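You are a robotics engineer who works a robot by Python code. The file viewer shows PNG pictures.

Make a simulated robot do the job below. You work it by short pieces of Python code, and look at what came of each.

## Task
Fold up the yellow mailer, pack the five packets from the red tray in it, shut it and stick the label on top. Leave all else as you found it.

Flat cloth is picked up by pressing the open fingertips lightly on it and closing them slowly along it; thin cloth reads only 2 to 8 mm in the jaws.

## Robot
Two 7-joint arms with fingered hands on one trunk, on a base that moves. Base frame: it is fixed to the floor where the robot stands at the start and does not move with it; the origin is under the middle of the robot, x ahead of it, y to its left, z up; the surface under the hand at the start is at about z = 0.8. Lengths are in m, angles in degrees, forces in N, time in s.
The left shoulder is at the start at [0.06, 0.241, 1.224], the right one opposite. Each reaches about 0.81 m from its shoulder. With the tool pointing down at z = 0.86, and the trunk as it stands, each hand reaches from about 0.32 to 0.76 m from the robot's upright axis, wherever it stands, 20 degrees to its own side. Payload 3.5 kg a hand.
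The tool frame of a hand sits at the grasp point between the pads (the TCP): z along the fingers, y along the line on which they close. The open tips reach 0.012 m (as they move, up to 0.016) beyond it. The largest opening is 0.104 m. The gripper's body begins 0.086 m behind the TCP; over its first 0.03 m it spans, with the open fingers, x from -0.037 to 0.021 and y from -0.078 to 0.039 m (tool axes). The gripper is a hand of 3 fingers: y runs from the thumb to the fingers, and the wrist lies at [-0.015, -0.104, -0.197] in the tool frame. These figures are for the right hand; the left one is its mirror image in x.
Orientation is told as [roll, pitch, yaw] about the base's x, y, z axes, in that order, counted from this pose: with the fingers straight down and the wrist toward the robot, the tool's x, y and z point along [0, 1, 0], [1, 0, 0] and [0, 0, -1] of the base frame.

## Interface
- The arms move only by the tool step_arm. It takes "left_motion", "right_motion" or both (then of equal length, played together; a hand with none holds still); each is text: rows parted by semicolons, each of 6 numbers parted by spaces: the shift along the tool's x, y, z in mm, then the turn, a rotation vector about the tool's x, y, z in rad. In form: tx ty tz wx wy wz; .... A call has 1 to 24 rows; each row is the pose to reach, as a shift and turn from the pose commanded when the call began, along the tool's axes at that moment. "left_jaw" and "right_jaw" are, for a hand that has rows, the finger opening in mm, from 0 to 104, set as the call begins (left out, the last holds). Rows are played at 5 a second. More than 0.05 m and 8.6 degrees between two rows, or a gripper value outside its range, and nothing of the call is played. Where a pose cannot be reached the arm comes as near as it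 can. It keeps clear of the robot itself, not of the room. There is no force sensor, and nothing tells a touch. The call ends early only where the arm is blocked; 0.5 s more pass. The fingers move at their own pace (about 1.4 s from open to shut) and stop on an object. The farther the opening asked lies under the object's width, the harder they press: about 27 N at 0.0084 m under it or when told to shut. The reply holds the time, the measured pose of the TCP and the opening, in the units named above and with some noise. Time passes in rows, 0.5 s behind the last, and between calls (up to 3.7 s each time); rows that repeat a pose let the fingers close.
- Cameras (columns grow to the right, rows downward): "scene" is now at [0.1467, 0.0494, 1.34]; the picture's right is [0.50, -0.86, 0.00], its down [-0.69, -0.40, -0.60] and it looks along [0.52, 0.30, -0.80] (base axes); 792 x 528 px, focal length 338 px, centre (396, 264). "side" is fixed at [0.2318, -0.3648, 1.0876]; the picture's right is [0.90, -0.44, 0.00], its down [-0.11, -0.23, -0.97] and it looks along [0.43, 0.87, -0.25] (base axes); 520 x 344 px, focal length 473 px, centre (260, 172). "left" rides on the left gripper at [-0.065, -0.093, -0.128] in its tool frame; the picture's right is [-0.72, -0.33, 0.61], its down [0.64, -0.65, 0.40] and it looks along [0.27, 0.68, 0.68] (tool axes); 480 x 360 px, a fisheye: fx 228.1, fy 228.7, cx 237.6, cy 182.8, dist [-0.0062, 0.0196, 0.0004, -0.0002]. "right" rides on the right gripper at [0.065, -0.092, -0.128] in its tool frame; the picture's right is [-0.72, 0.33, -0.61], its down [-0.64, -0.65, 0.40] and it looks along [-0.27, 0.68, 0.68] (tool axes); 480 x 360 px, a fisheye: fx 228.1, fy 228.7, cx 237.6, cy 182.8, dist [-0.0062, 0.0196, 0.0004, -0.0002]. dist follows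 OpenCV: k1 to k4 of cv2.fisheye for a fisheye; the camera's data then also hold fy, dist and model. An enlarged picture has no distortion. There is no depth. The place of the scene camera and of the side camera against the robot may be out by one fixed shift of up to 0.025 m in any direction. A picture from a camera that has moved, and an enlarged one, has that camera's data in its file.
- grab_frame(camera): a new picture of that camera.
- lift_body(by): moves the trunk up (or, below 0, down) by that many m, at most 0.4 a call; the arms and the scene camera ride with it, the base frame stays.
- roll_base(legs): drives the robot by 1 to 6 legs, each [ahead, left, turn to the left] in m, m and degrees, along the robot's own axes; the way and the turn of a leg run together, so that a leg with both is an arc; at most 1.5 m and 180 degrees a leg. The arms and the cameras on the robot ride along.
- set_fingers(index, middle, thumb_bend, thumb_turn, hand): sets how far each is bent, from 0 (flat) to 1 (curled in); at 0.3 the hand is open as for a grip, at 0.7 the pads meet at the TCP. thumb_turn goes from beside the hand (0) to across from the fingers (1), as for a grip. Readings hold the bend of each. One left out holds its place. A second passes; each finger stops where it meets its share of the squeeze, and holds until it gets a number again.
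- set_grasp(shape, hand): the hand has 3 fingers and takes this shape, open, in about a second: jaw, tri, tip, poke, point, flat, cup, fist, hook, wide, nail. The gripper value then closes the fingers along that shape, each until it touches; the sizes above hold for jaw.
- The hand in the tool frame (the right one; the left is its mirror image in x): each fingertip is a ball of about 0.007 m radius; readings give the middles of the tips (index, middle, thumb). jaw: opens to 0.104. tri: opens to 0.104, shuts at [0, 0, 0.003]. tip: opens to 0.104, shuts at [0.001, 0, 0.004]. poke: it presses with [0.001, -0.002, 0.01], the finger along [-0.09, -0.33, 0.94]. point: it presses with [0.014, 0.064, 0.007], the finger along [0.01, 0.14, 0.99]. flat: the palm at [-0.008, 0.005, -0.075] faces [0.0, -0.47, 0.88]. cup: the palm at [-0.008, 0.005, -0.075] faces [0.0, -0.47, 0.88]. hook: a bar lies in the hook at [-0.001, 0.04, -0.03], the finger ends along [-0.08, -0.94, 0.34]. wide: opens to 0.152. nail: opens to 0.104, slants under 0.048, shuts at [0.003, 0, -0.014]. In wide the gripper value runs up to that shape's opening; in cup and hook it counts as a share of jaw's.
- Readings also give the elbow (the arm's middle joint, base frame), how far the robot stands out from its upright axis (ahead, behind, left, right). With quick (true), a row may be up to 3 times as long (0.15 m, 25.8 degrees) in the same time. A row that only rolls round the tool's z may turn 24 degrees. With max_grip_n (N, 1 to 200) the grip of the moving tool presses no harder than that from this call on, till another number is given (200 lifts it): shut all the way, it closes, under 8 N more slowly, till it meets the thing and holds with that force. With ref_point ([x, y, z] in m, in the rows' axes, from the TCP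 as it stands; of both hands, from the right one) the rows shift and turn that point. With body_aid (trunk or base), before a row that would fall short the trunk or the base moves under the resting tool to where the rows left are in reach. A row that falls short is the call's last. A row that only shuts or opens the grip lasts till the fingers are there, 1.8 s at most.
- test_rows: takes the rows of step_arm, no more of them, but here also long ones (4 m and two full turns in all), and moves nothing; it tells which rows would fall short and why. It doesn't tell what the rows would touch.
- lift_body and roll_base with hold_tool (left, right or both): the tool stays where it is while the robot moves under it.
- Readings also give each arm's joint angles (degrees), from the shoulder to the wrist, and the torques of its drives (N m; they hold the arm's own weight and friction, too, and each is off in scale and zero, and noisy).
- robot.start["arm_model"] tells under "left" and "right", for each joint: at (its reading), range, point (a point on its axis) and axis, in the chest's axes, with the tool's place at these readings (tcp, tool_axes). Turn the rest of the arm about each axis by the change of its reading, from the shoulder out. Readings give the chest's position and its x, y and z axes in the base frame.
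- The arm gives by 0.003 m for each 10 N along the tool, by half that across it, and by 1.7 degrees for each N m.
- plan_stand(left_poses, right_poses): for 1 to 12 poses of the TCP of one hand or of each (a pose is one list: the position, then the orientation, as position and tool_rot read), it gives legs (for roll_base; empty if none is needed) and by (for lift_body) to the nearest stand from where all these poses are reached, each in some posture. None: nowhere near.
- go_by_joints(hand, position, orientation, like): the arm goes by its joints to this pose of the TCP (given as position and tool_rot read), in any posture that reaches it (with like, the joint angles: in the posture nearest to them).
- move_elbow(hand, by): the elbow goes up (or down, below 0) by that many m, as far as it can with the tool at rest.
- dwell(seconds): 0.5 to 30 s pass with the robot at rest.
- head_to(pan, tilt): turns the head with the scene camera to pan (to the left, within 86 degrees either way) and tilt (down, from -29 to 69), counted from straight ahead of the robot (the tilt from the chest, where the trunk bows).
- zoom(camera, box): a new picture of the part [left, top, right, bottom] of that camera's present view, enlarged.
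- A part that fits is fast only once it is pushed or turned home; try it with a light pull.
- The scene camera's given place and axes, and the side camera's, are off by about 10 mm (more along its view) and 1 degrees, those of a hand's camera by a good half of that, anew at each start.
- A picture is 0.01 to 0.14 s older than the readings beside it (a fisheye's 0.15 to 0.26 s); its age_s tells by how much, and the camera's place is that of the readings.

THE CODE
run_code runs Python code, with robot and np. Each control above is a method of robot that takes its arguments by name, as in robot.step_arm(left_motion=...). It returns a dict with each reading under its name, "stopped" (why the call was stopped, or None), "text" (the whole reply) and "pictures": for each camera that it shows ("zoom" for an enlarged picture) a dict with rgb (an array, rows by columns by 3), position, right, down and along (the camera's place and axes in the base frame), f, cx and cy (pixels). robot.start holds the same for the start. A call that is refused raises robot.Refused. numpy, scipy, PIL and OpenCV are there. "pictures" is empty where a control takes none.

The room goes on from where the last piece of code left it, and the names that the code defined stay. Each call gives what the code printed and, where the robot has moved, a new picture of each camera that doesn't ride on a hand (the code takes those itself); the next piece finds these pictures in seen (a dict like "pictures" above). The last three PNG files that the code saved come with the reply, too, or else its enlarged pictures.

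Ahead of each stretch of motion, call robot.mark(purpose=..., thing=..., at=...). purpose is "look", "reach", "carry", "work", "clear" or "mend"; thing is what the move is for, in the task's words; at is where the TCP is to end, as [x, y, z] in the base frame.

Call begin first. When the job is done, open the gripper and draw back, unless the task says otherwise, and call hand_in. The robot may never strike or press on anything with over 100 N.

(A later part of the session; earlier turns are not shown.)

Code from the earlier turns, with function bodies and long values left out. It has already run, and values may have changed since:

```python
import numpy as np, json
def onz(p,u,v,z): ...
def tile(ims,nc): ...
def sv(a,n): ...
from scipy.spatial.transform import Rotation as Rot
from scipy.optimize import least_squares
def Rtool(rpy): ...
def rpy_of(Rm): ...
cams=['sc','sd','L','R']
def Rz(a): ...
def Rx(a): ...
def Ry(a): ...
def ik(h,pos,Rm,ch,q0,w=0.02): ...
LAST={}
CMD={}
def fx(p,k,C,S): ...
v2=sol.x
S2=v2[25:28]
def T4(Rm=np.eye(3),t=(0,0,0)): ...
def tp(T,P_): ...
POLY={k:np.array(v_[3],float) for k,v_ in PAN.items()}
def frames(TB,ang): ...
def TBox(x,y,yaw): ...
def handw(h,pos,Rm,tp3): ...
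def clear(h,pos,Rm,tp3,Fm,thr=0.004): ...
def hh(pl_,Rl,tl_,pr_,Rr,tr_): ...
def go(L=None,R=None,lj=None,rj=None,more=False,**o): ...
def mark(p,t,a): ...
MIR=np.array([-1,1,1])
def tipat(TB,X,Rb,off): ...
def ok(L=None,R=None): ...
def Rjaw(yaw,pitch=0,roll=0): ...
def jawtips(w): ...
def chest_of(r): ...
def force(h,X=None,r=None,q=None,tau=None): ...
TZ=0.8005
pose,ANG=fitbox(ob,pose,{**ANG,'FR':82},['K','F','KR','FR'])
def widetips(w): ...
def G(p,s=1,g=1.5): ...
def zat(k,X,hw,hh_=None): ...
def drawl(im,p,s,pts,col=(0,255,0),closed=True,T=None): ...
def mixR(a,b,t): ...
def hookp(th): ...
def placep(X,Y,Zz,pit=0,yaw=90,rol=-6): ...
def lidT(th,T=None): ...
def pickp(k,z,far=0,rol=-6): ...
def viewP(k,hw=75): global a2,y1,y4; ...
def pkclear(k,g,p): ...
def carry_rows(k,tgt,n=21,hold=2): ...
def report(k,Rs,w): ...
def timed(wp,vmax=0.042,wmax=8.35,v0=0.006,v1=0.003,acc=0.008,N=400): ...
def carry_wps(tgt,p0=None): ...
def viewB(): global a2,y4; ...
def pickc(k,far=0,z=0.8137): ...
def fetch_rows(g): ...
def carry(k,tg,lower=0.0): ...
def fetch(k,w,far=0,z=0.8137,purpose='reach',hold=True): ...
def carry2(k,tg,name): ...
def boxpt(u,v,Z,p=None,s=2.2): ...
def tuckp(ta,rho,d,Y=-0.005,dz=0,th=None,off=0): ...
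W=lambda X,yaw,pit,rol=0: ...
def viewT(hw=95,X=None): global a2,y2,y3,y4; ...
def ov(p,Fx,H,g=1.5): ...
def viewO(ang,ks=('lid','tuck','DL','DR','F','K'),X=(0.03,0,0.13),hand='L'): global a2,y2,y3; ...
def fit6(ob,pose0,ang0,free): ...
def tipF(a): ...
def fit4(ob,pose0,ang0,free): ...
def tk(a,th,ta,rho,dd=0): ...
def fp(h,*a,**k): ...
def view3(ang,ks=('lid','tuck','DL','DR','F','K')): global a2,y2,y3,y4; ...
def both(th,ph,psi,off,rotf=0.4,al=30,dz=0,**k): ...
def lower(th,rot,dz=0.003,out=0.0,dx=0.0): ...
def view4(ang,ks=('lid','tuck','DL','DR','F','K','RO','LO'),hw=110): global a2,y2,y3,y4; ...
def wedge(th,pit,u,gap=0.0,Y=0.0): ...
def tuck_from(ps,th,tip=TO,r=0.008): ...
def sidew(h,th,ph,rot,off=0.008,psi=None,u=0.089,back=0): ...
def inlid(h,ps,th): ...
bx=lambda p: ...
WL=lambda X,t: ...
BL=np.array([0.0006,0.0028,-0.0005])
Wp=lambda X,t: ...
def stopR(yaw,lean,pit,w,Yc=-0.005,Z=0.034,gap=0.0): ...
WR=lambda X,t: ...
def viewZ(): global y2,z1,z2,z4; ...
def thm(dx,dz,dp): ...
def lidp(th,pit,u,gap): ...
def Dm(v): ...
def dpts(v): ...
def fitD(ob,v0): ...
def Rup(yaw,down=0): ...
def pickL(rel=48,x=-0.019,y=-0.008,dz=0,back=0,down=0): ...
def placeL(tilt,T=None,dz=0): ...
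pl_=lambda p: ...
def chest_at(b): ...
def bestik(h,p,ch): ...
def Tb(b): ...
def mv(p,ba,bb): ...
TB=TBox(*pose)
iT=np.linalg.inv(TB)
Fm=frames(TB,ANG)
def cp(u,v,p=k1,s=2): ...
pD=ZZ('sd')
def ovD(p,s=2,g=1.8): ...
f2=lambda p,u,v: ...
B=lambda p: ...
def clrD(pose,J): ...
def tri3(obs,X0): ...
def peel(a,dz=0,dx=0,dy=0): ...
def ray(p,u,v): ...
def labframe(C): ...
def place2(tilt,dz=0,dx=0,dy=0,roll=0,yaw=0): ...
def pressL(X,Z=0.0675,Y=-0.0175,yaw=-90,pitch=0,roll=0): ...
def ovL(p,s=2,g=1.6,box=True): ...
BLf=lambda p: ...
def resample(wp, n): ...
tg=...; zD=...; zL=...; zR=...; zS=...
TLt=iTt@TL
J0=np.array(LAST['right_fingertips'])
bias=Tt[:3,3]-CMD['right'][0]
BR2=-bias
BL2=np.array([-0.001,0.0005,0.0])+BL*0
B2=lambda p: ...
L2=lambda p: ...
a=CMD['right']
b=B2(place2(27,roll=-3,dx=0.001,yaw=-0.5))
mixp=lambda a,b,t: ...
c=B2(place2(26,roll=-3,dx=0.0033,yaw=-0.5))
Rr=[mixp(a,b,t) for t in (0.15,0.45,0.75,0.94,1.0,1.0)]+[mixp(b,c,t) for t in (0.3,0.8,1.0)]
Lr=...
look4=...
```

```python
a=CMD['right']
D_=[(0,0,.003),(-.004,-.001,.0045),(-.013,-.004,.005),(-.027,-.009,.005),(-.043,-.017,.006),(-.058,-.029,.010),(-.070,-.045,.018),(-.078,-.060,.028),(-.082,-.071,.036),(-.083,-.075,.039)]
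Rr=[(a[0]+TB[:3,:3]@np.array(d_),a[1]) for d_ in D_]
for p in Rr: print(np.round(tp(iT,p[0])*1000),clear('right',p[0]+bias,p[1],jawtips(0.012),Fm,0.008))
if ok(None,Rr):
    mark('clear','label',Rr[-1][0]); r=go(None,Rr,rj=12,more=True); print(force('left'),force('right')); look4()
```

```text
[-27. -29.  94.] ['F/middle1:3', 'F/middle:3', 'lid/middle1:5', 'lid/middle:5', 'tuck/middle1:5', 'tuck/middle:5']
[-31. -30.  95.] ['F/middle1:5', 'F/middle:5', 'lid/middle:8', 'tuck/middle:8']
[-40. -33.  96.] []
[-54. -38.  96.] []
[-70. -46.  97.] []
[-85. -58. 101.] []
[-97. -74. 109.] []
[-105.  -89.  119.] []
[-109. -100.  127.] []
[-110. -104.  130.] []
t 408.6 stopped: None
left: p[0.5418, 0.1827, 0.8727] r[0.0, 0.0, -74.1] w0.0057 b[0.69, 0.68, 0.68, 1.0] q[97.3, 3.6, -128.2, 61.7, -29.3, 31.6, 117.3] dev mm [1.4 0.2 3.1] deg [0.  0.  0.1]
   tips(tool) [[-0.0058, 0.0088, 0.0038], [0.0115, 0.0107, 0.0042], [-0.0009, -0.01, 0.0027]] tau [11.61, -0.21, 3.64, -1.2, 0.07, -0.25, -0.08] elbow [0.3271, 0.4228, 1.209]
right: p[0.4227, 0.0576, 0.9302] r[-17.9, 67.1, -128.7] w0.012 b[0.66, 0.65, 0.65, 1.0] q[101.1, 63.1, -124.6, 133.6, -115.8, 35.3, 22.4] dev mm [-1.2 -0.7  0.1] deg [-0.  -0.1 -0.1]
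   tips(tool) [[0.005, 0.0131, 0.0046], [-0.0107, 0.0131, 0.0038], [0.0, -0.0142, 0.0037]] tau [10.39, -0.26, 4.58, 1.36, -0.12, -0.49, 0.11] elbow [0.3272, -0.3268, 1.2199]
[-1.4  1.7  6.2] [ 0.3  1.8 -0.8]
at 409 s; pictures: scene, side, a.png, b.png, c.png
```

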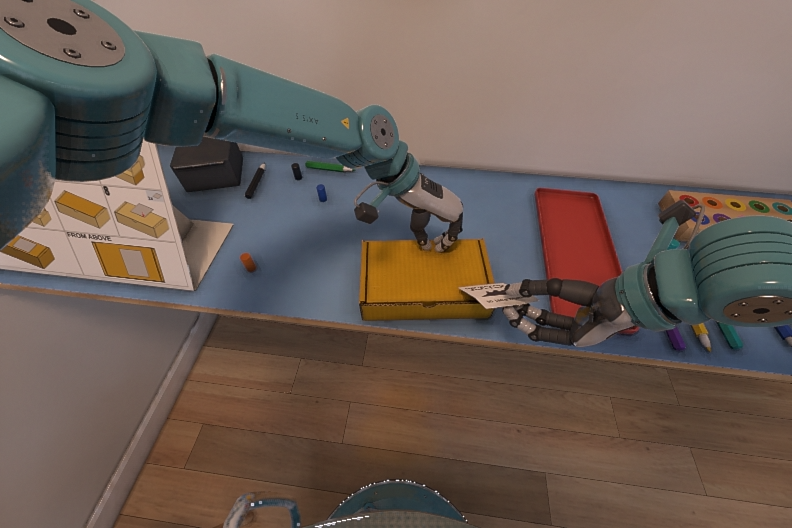

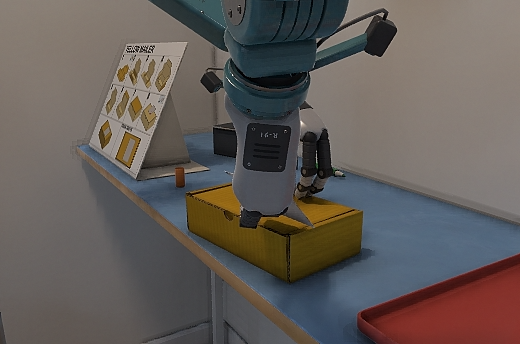

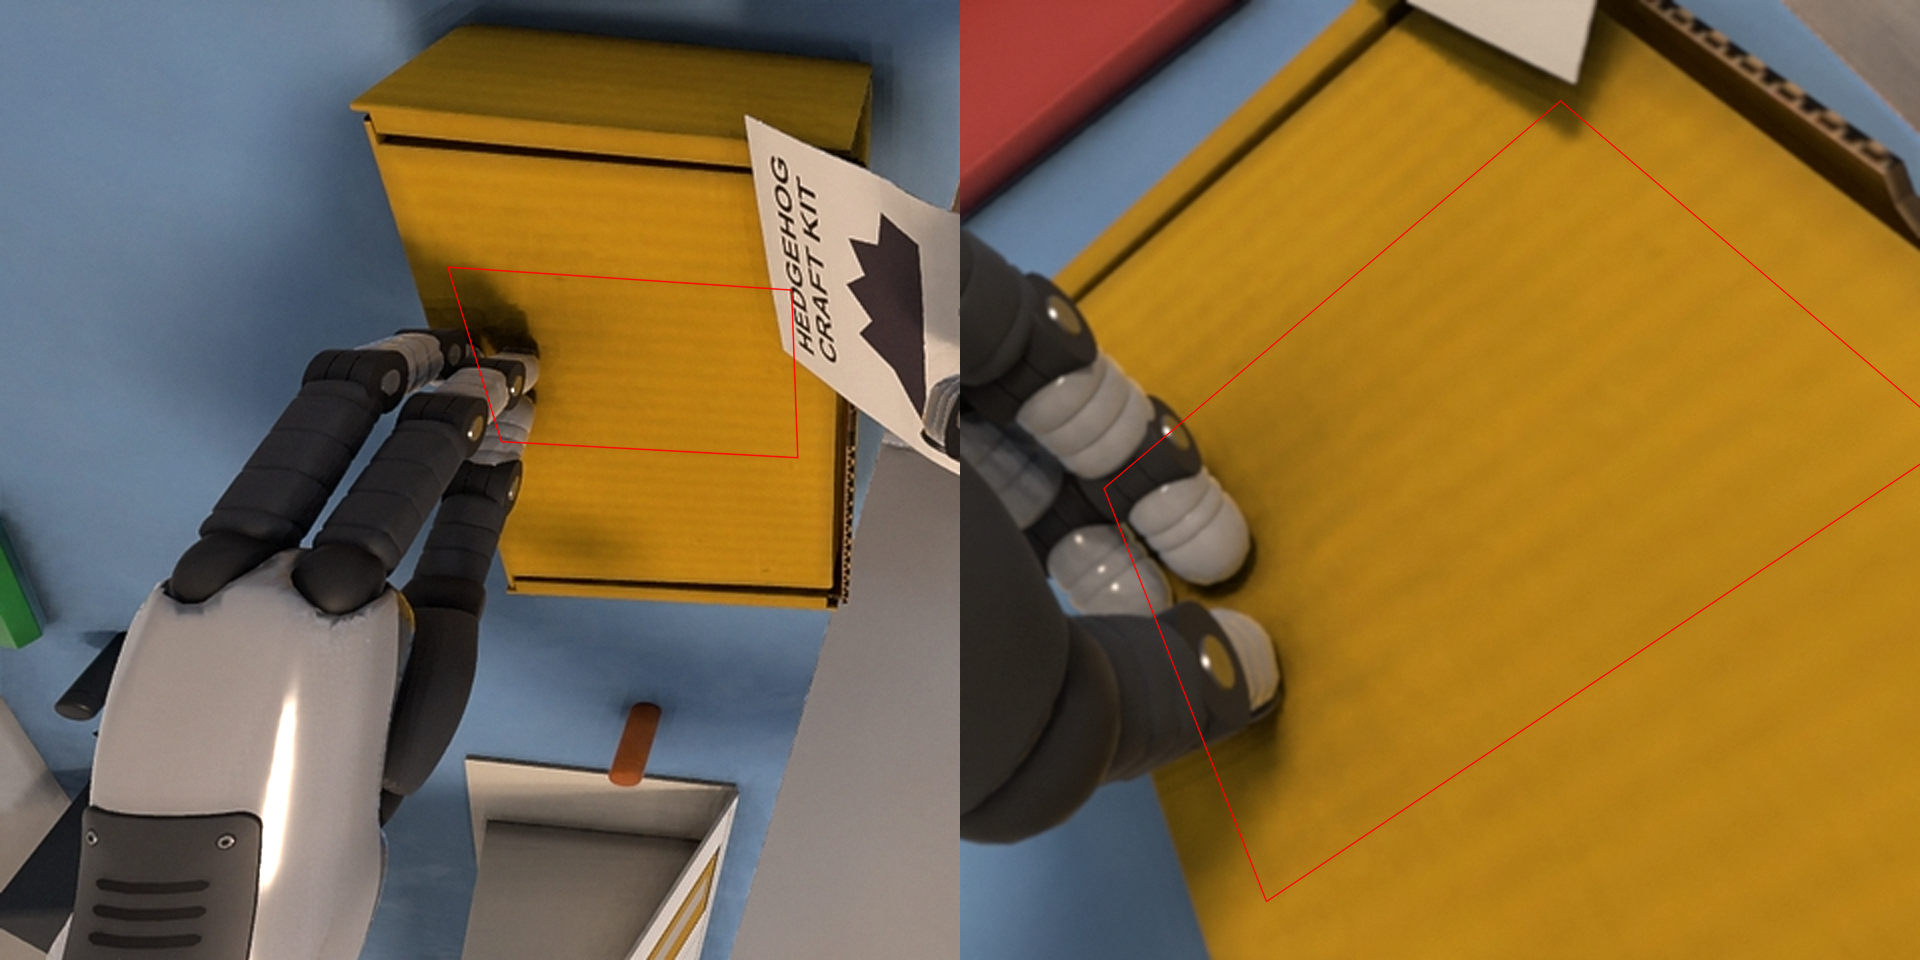

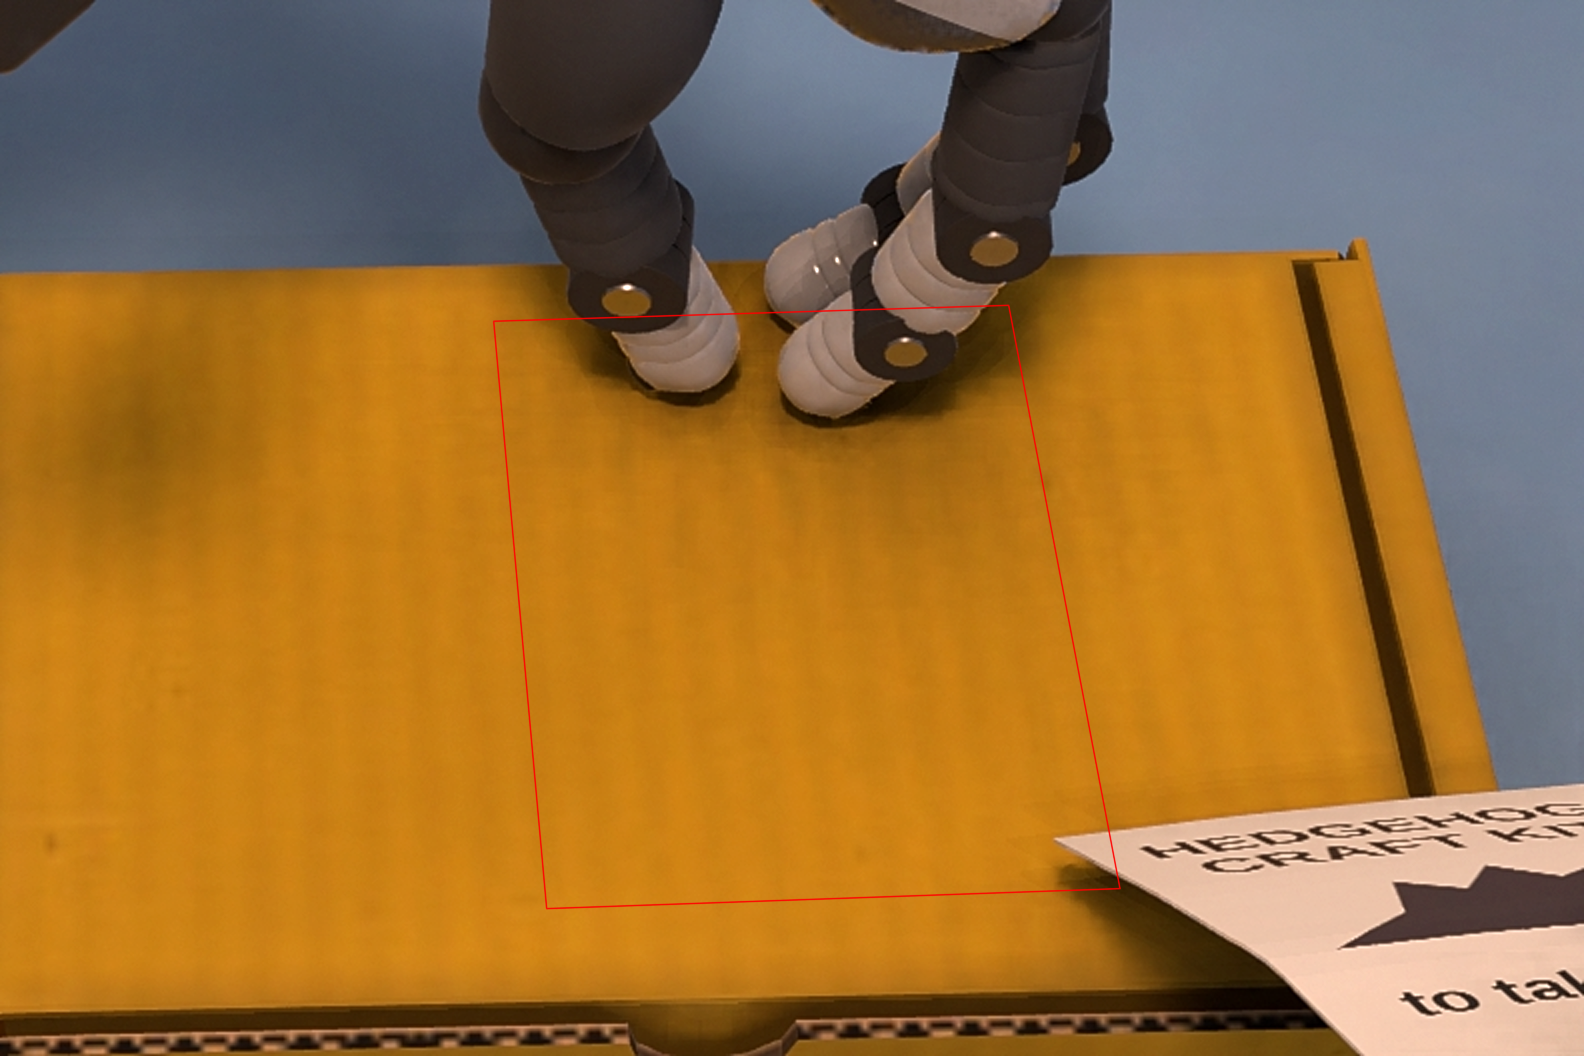

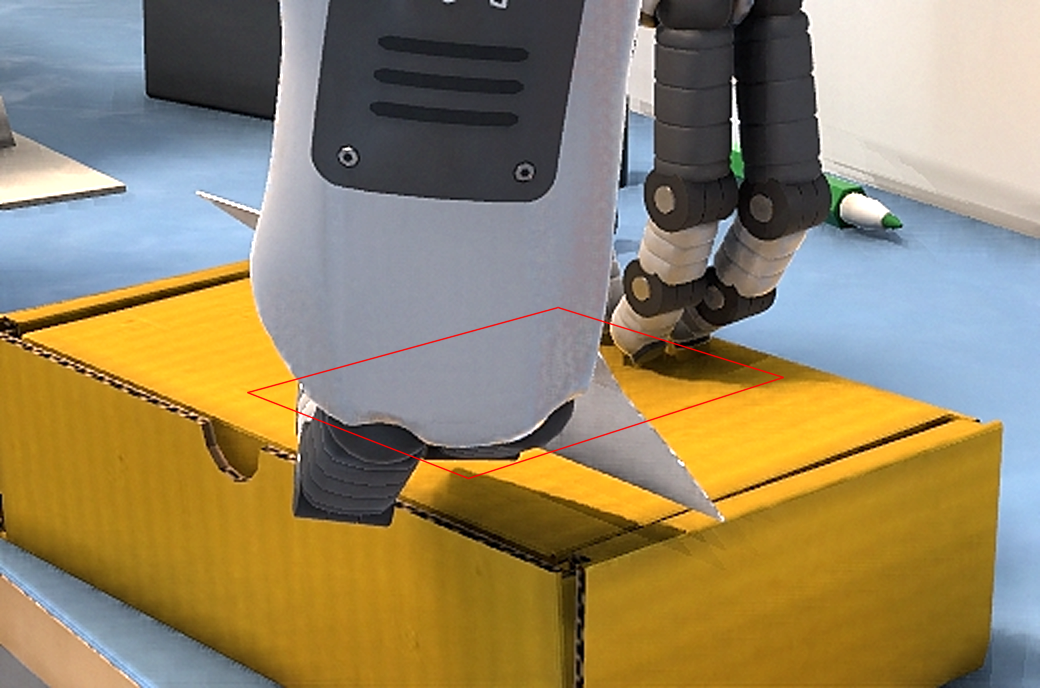

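```python
Tt=T4(Rtool(LAST['right_tool_rot']),LAST['right_position']); iTt=np.linalg.inv(Tt)
Xh=tp(Tt@TLt,(-0.055,0,0))
zR=zat('R',Xh,75); zS=zat('sc',Xh,66,44); zD=zat('sd',Xh,90,60); zL=zat('L',Xh,60)
sv(tile([G(zR,2,1.6),G(zL,2,1.2)],2),'a.png'); sv(G(zS,2,1.3),'b.png'); z3=zat('sc',Tt[:3,3],27,18); sv(G(z3,2,1.4),'c.png')
```

```text
at 409 s; pictures: a.png, b.png, c.png
```

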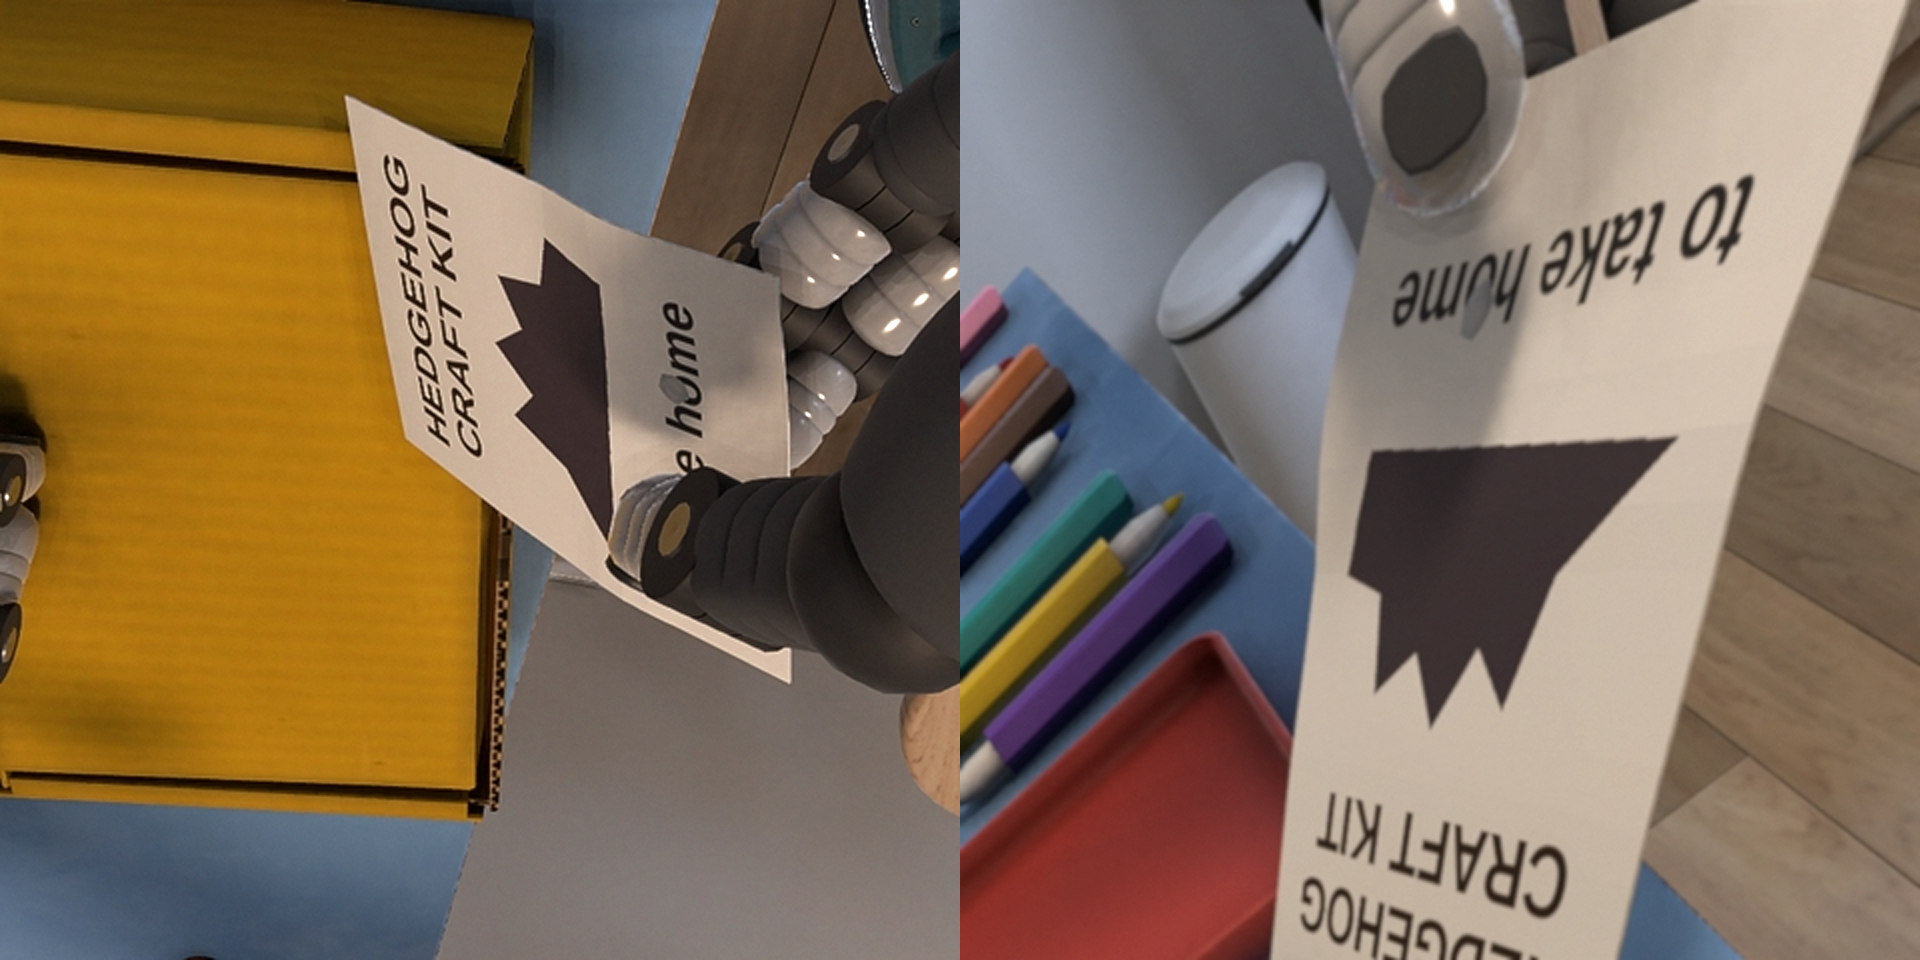

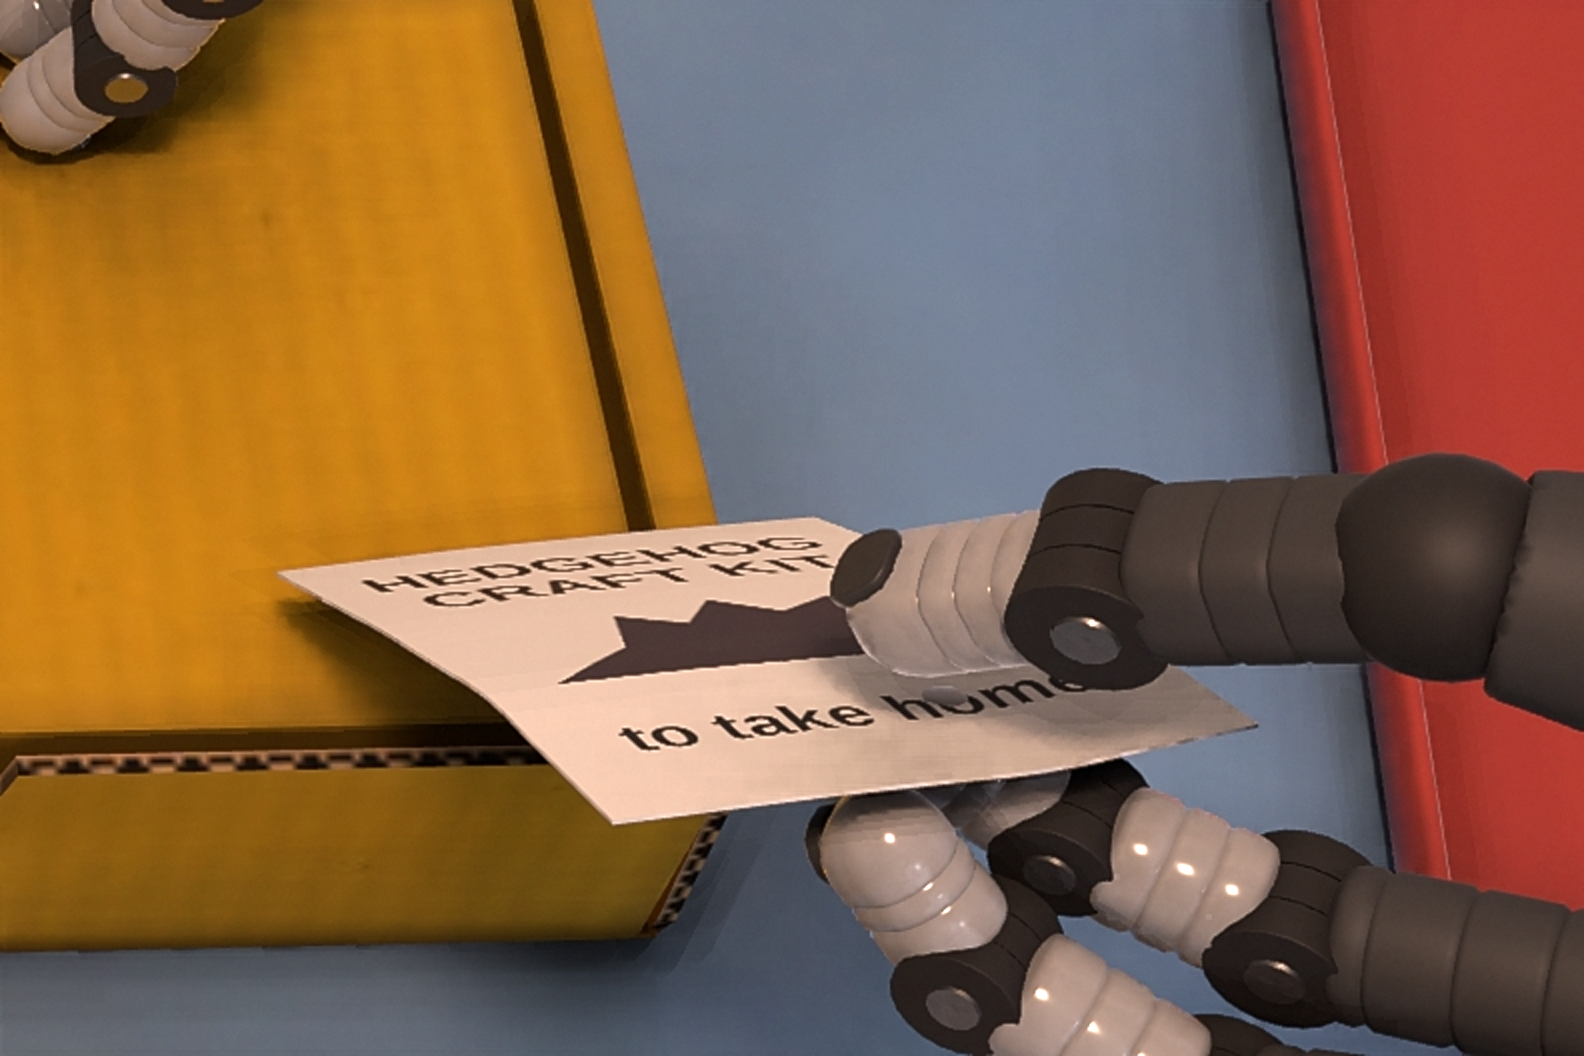

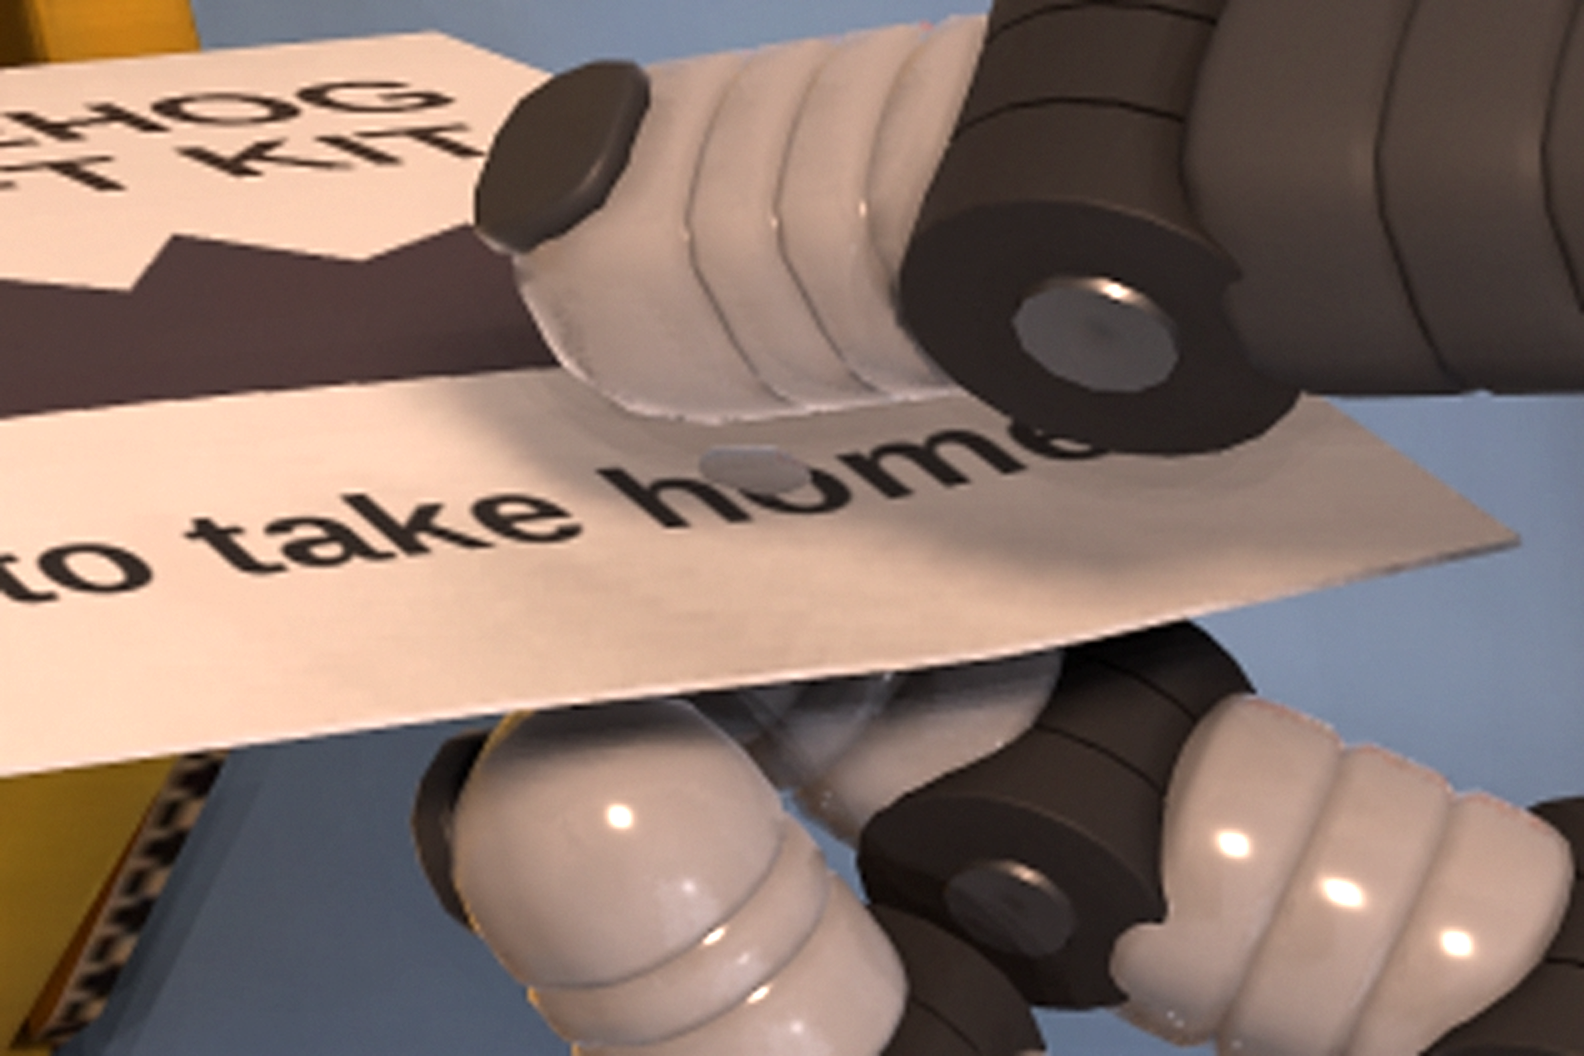

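```python
K={}
for n,ob in(('fr',[f2(zS,818,517),f2(zR,345,95)]),('fl',[f2(zS,279,572),f2(zR,405,437)]),('nl',[f2(zS,613,824),f2(zR,790,683)]),('nr',[f2(zS,1258,726),f2(zR,779,276)]),('hog',[f2(zS,560,685),f2(zR,608,541),f2(zL,716,437)]),('spot',[f2(zS,943,695),f2(zR,676,388),f2(zL,517,310)]),('spike',[f2(zS,707,600),f2(zR,497,343),f2(zL,471,727)])):
    X,res=tri3(ob,Xh); K[n]=X; print(n,np.round(tp(iT,X)*1000,1),np.round(tp(iTt,X)*1000,1),res)
for a_,b_ in(('fr','fl'),('nr','nl'),('fl','nl'),('fr','nr'),('spot','nr'),('spot','nl'),('spot','fr'),('spot','fl')): print(a_,b_,round(np.linalg.norm(K[a_]-K[b_])*1000,1))
print(np.round(tp(iT@Tt,np.array(LAST['right_fingertips']))*1000,1))
zB=zat('sc',tp(TB,(0,0,0.04)),85,57); im=G(zB,2,1.3)
for k in ('lid','F','RS','LS'):
    if k in Fm: drawl(im,zB,2,np.c_[POLY[k],np.zeros(len(POLY[k]))],(0,0,255),True,Fm[k])
sv(im,'c.png')
```

```text
fr [ -43.8 -119.5   69.1] [69.3 37.7 47.6] [-0. -0.  0. -0.]
fl [-53.2 -45.2  75.1] [15.9 18.3 96.8] [-0.1 -0.2  0.2 -0.1]
nl [-126.8  -59.7  139.2] [-40.5 -14.1  22.6] [-0.4 -0.7  0.8 -0.4]
nr [-115.3 -134.1  134.6] [ 14.4   3.3 -26. ] [-0.3 -0.4  0.4 -0.2]
hog [-97.2 -64.6 118.1] [-11.9  -3.   42.6] [ 0.1 -0.4  1.3  0.6 -0.3  0.5]
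spot [-103.6 -105.2  123.3] [7.4 3.4 6.4] [-0.5 -0.2 -0.4 -0.8  0.2 -0.6]
spike [-74.3 -90.6  98.2] [24.4 14.  42.5] [-0.5 -0.  -0.1 -0.5 -0.1 -0.4]
fr fl 75.2
nr nl 75.4
fl nl 98.6
fr nr 98.1
spot nr 33.1
spot nl 53.6
spot fr 82.0
spot fl 92.0
[[-109.4 -107.3  115.3]
 [-122.2  -98.3  117.5]
 [-105.2  -98.8  141.4]]
at 409 s; pictures: c.png
```

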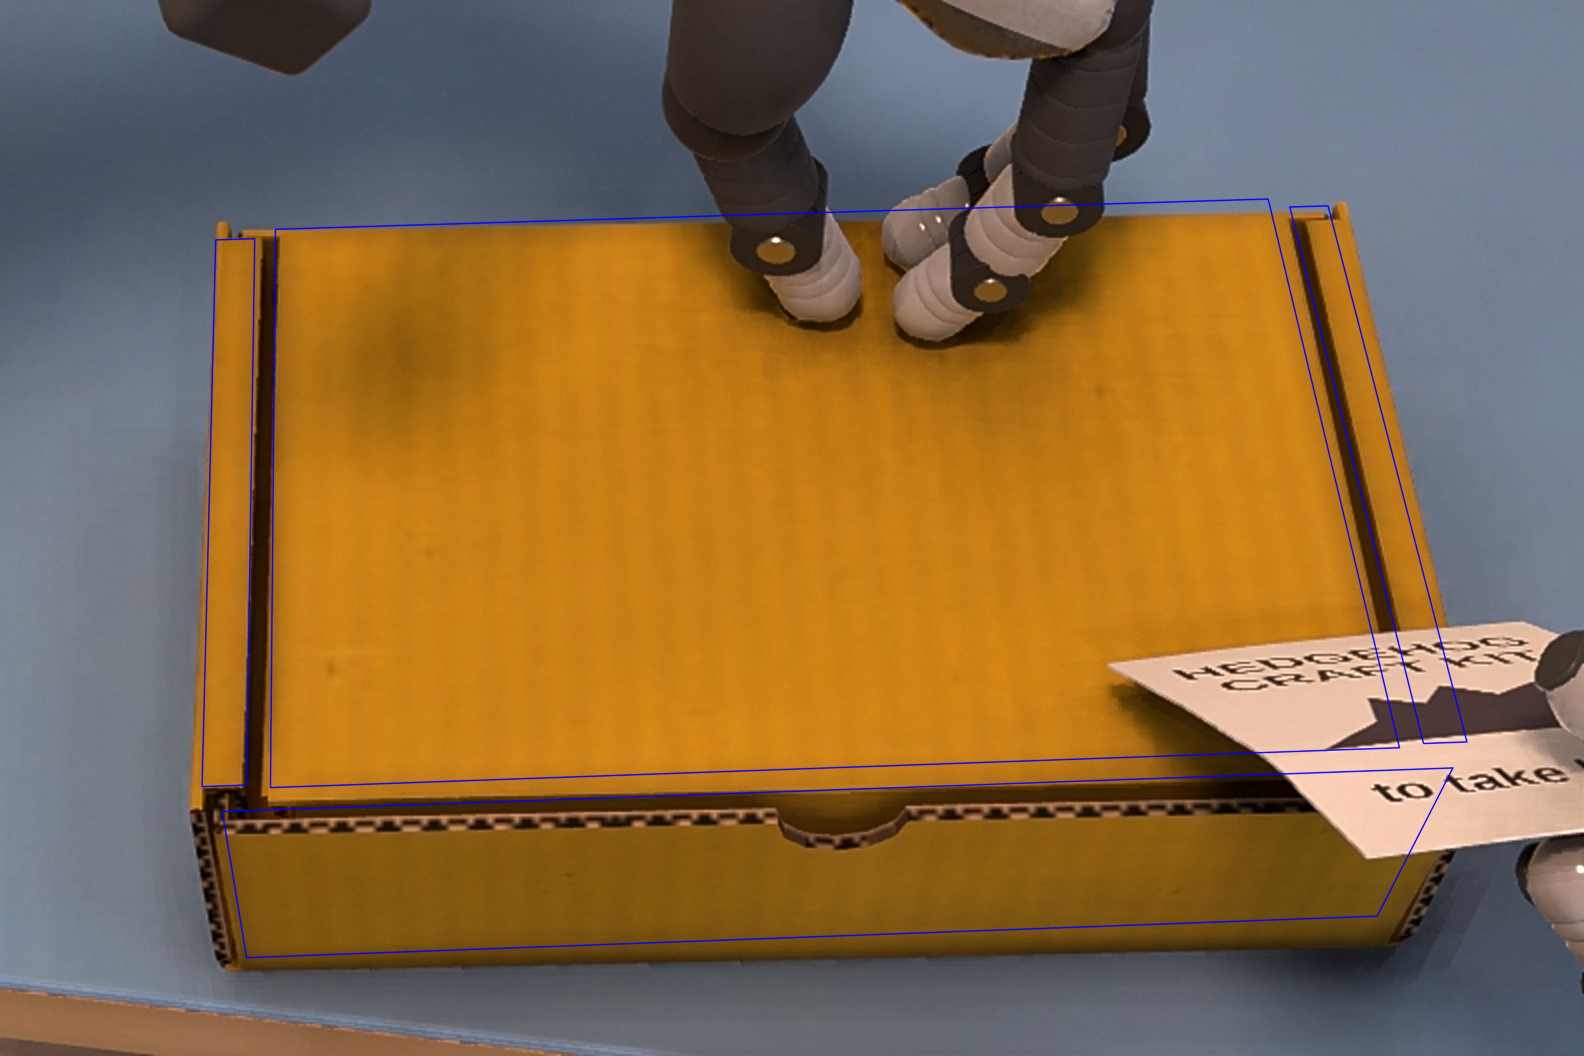

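```python
ft=[((222,222),(6,6),0.061),((1341,202),(12,17),0.061),((194,810),(-2,9),0.059),((1402,947),(6,23),0.0)]
A_=[];B_=[]
for (u,v),(du,dv_),z in ft:
    B_.append(onz(*f2(zB,u,v),TZ+z)[:2]); A_.append(onz(*f2(zB,u-du,v-dv_),TZ+z)[:2])
A_=np.array(A_);B_=np.array(B_)
s=least_squares(lambda v:((A_-TB[:2,3])@Rz(v[2])[:2,:2].T+TB[:2,3]+v[:2]-B_).ravel(),[0,0,0],x_scale=[.001,.001,1]); print(s.x,np.round(s.fun*1000,1))
POSEB=(0.5015+s.x[0],0.1889+s.x[1],15.85+s.x[2]); TB=TBox(*POSEB); iT=np.linalg.inv(TB); Fm=frames(TB,ANG); print(POSEB)
y_=(K['nl']-K['nr'])+(K['fl']-K['fr']); y_/=np.linalg.norm(y_)
x_=K['hog']-K['nl']; x_-=y_*(x_@y_); x_/=np.linalg.norm(x_)
TN=T4(np.c_[x_,y_,np.cross(x_,y_)],K['spot']); TNt=iTt@TN; iTN=np.linalg.inv(TN)
print('near tile now',np.round(Rot.from_matrix((iT@TN)[:3,:3]).as_euler('ZYX',degrees=True),1))
for k,X in K.items(): print(k,np.round(tp(iTN,X)*1000,1))
JR=np.array(LAST['right_fingertips']); print('tips in N',np.round(tp(iTN@Tt,JR)*1000,1))
farN=tp(iTN,(K['fl']+K['fr'])/2); YS=-0.0175-farN[1]
def poseN(phi,X,Z,Y=None,roll=0,yaw=0):
    M=TB@T4(Rz(yaw)@Ry(phi)@Rx(roll),(X,YS if Y is None else Y,Z))@np.linalg.inv(TNt); return (M[:3,3],M[:3,:3])
ch=chest_of(LAST); q=LAST['right_joint angles']
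for phi,X,Z in((35,-0.011,0.122),(38,-0.02,0.091),(55,-0.027,0.077),(65,-0.026,0.074),(80,-0.045,0.074)):
    p=poseN(phi,X,Z); qq=ik('right',*p,ch,q); q=qq[0]
    print(phi,np.round(tp(iT,p[0])*1000),np.round(rpy_of(p[1])),np.round(q),round(qq[1],4),round(qq[2]),clear('right',p[0],p[1],JR,Fm,0.006),np.round(tp(iT@T4(p[1],p[0]),JR)*1000).tolist())
```

```text
[-0.00284895 -0.00144955 -0.74105551] [-0.1 -0.3 -0.1  0.   0.  -0.1  0.1  0.4]
(np.float64(0.49865105011826877), np.float64(0.18745045168830476), np.float64(15.108944487017443))
near tile now [11.6 35.4  5. ]
fr [ 77.1 -26.2  -9.6]
fl [77.4 49.  -8.4]
nl [-20.8  49.4   0.4]
nr [-20.4 -26.    1.6]
hog [14.3 38.9  0.4]
spot [ 0. -0. -0.]
spike [40.2  8.6 -3. ]
tips in N [[ -0.4  -1.8 -10. ]
 [-10.5   9.  -15.4]
 [-10.8   7.9  13.9]]
35 [-19. -27. 128.] [  -9.   65. -129.] [  73.   42.  -86.  118. -123.   61.   33.] 0.0 26 [] [[-17.0, -31.0, 114.0], [-28.0, -20.0, 115.0], [-12.0, -21.0, 140.0]]
38 [-28. -27.  98.] [ -13.   63. -132.] [  68.   41.  -85.  116. -123.   61.   31.] 0.0 28 [] [[-26.0, -31.0, 83.0], [-38.0, -20.0, 85.0], [-20.0, -21.0, 109.0]]
55 [-32. -27.  86.] [ -26.   48. -144.] [ 74.  37. -87. 104. -99.  65.  22.] 0.0 40 ['lid/index:5'] [[-35.0, -31.0, 72.0], [-46.0, -20.0, 77.0], [-22.0, -21.0, 94.0]]
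65 [-30. -27.  83.] [ -31.   38. -147.] [ 77.  33. -88.  94. -86.  70.  16.] 0.0 45 ['lid/index:4'] [[-35.0, -31.0, 70.0], [-44.0, -20.0, 77.0], [-18.0, -21.0, 90.0]]
80 [-46. -27.  84.] [ -36.   24. -149.] [ 80.  28. -91.  83. -70.  78.  11.] 0.0 37 [] [[-55.0, -31.0, 73.0], [-62.0, -20.0, 82.0], [-33.0, -21.0, 87.0]]
at 409 s; pictures: none, as the robot has not moved
```

```python
pR65=poseN(62,-0.0265,0.0745)
def leftpress(X,Y,yaw,pitch,roll,w,dz=0):
    Rb=Rjaw(yaw,pitch,roll); J=widetips(w)*MIR; Q=J@Rb.T; i=Q[:,2].argmin()
    zl=0.0599+X*0.0105
    return tipat(TB,(X,Y,zl+0.007+dz),Rb,J[i]),i,np.round((Q-Q[i]+[X,Y,0])*1000)
nearT=tp(T4(pR65[1],pR65[0])@TNt,np.array([(x,y,0) for x in np.linspace(-.021,.012,5) for y in np.linspace(-.026,.05,9)]))
def evalL(p,w):
    Pw,rad,nm=handw('left',p[0],p[1],widetips(w)); dl=(np.linalg.norm(Pw[:,None]-nearT[None],axis=-1)-rad[:,None]).min()
    return hh(p[0],p[1],widetips(w),pR65[0],pR65[1],JR),round(dl*1000)
res_=[]
for yaw in (-120,-105,-90,-75,-60,-45,-30):
  for pitch in (-10,0,10,20,30):
    for roll in (-20,-10,0,10,20):
      for X,Y in ((0.008,-0.012),(0.008,-0.022),(0.002,-0.010)):
        p,i,Q=leftpress(X,Y,yaw,pitch,roll,0.004); h,dl=evalL(p,0.004)
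        res_.append((min(h[0],dl+3),yaw,pitch,roll,X,Y,i,h,dl,Q.tolist()))
res_.sort(key=lambda r:-r[0])
for r_ in res_[:10]: print(r_)
print()
for r_ in [r_ for r_ in res_ if r_[1]==-90 and r_[3]==0 ][:10]: print(r_)
for X in (0.033,0.024,0.015):
  for w in (0.004,0.037): print(X,w,evalL(pressL(X),w))
```

```text
(18, -60, 20, -20, 0.008, -0.012, np.int64(2), (18, np.str_('thumb'), np.str_('thumb')), 22, [[12.0, -30.0, 8.0], [27.0, -25.0, 2.0], [8.0, -12.0, 0.0]])
(17, -60, 30, -20, 0.008, -0.012, np.int64(2), (17, np.str_('index'), np.str_('thumb')), 21, [[11.0, -29.0, 11.0], [27.0, -24.0, 6.0], [8.0, -12.0, 0.0]])
(16, -75, 20, -20, 0.008, -0.012, np.int64(2), (16, np.str_('index'), np.str_('thumb')), 22, [[7.0, -30.0, 8.0], [23.0, -30.0, 2.0], [8.0, -12.0, 0.0]])
(16, -75, 20, -20, 0.008, -0.022, np.int64(2), (16, np.str_('thumb'), np.str_('thumb')), 22, [[7.0, -40.0, 8.0], [23.0, -40.0, 2.0], [8.0, -22.0, 0.0]])
(15, -75, 10, -10, 0.008, -0.012, np.int64(2), (15, np.str_('index'), np.str_('thumb')), 22, [[7.0, -32.0, 4.0], [24.0, -29.0, 0.0], [8.0, -12.0, 0.0]])
(15, -75, 30, -20, 0.008, -0.022, np.int64(2), (15, np.str_('index'), np.str_('thumb')), 22, [[6.0, -39.0, 11.0], [23.0, -39.0, 6.0], [8.0, -22.0, 0.0]])
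(15, -60, 20, -10, 0.008, -0.012, np.int64(2), (15, np.str_('thumb'), np.str_('thumb')), 20, [[12.0, -30.0, 7.0], [27.0, -24.0, 4.0], [8.0, -12.0, 0.0]])
(15, -60, 30, -10, 0.008, -0.012, np.int64(2), (15, np.str_('index'), np.str_('thumb')), 15, [[11.0, -29.0, 10.0], [27.0, -23.0, 7.0], [8.0, -12.0, 0.0]])
(15, -45, 20, -20, 0.008, -0.012, np.int64(2), (15, np.str_('thumb'), np.str_('thumb')), 19, [[16.0, -28.0, 8.0], [30.0, -20.0, 2.0], [8.0, -12.0, 0.0]])
(15, -45, 30, -20, 0.008, -0.012, np.int64(2), (16, np.str_('thumb'), np.str_('thumb')), 12, [[15.0, -27.0, 11.0], [29.0, -19.0, 6.0], [8.0, -12.0, 0.0]])

(4, -90, 30, 0, 0.008, -0.012, np.int64(2), (4, np.str_('index'), np.str_('thumb')), 19, [[2.0, -29.0, 9.0], [19.0, -30.0, 9.0], [8.0, -12.0, 0.0]])
(3, -90, 20, 0, 0.008, -0.012, np.int64(2), (3, np.str_('index'), np.str_('thumb')), 18, [[2.0, -30.0, 6.0], [19.0, -31.0, 5.0], [8.0, -12.0, 0.0]])
(3, -90, 30, 0, 0.008, -0.022, np.int64(2), (3, np.str_('index'), np.str_('thumb')), 19, [[2.0, -39.0, 9.0], [19.0, -40.0, 9.0], [8.0, -22.0, 0.0]])
(2, -90, 20, 0, 0.008, -0.022, np.int64(2), (2, np.str_('index1'), np.str_('thumb')), 18, [[2.0, -40.0, 6.0], [19.0, -41.0, 5.0], [8.0, -22.0, 0.0]])
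(1, -90, 10, 0, 0.008, -0.012, np.int64(2), (1, np.str_('index1'), np.str_('thumb')), 17, [[2.0, -31.0, 3.0], [19.0, -32.0, 2.0], [8.0, -12.0, 0.0]])
(0, -90, 10, 0, 0.008, -0.022, np.int64(2), (0, np.str_('index1'), np.str_('thumb1')), 17, [[2.0, -41.0, 3.0], [19.0, -42.0, 2.0], [8.0, -22.0, 0.0]])
(-1, -90, 30, 0, 0.002, -0.01, np.int64(2), (-1, np.str_('index'), np.str_('thumb')), 14, [[-4.0, -27.0, 9.0], [13.0, -28.0, 9.0], [2.0, -10.0, 0.0]])
(-2, -90, 20, 0, 0.002, -0.01, np.int64(2), (-2, np.str_('index'), np.str_('thumb')), 12, [[-4.0, -28.0, 6.0], [13.0, -29.0, 5.0], [2.0, -10.0, 0.0]])
(-4, -90, 10, 0, 0.002, -0.01, np.int64(2), (-4, np.str_('index1'), np.str_('thumb')), 11, [[-4.0, -29.0, 3.0], [13.0, -30.0, 2.0], [2.0, -10.0, 0.0]])
(-7, -90, 0, 0, 0.008, -0.012, np.int64(1), (-7, np.str_('index'), np.str_('thumb')), 6, [[-9.0, -11.0, 1.0], [8.0, -12.0, 0.0], [-3.0, 8.0, 2.0]])
0.033 0.004 ((22, np.str_('index1'), np.str_('thumb1')), 40)
0.033 0.037 ((22, np.str_('index1'), np.str_('thumb1')), 40)
0.024 0.004 ((14, np.str_('index1'), np.str_('thumb1')), 31)
0.024 0.037 ((13, np.str_('index1'), np.str_('thumb1')), 31)
0.015 0.004 ((6, np.str_('index1'), np.str_('thumb1')), 22)
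0.015 0.037 ((4, np.str_('index1'), np.str_('thumb1')), 22)
at 409 s; pictures: none, as the robot has not moved
```

```python
BR2=np.array([0.0002,-0.0003,-0.0003]); 
hR=B2(poseN(35,-0.009,0.123)); a=CMD['right']
wpR=[a,(a[0]*0.5+hR[0]*0.5+[0,0,0.012],mixR(a[1],hR[1],0.55)),hR]
Rr=timed(wpR,acc=0.006); n=len(Rr); print(n)
l0=CMD['left']; l1=L2(pressL(0.044,Z=0.112))
ts=[0.12,0.38,0.68,0.9,1.0]+[1.0]*(n-5)
Lr=[(l0[0]+(l1[0]-l0[0])*np.array([t*t,t*t,t]),mixR(l0[1],l1[1],t)) for t in ts]
LN=np.array([(x,y,-9*max(0,(x-0.014)/0.063)/1000) for x in np.linspace(-.021,.078,10) for y in np.linspace(-.026,.05,7)])
dm=[]
for a_,b_ in zip(Lr,Rr):
    Pw,rad,nm=handw('left',a_[0],a_[1],widetips(0.005)); lab=tp(T4(b_[1],b_[0])@TNt,LN); dm.append((round(1000*(np.linalg.norm(Pw[:,None]-lab[None],axis=-1)-rad[:,None]).min()),round(1000*(lab[:,2].min()-TZ)),hh(a_[0],a_[1],widetips(0.005),b_[0],b_[1],JR)[0]))
print(dm)
if min(d_[0] for d_ in dm)>8 and ok(Lr,Rr):
    mark('mend','label',hR[0]); r=go(Lr,Rr,more=True); look4()
```

```text
9
[(69, 71, 114), (61, 75, 105), (50, 79, 92), (36, 81, 74), (28, 81, 57), (21, 78, 44), (17, 74, 37), (16, 72, 32), (15, 70, 31)]
t 411.2 stopped: None
left: p[0.5437, 0.1817, 0.9184] r[-0.2, 0.1, -75.0] w0.0064 b[0.69, 0.68, 0.68, 1.0] q[101.9, 6.0, -124.0, 65.7, -34.6, 35.4, 123.1] dev mm [-0.  -0.6  2.3] deg [ 0.   0.2 -0.1]
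   tips(tool) [[-0.0058, 0.0088, 0.0038], [0.0115, 0.0107, 0.0042], [0.0006, -0.0111, 0.0033]] tau [13.35, 0.52, 5.14, -1.58, 0.31, -0.25, 0.01] elbow [0.3286, 0.437, 1.232]
right: p[0.4891, 0.1579, 0.9311] r[-9.0, 65.5, -129.1] w0.0126 b[0.65, 0.65, 0.65, 1.0] q[96.9, 38.1, -113.8, 118.3, -119.8, 44.6, 45.4] dev mm [-0.3  1.1  1.7] deg [0.2 0.  0.2]
   tips(tool) [[0.006, 0.0132, 0.0041], [-0.0107, 0.0131, 0.0038], [0.0, -0.0142, 0.0037]] tau [13.31, -0.39, 5.34, 0.71, -0.29, -0.4, 0.22] elbow [0.4007, -0.2176, 1.212]
at 411 s; pictures: scene, side, a.png, b.png, c.png
```

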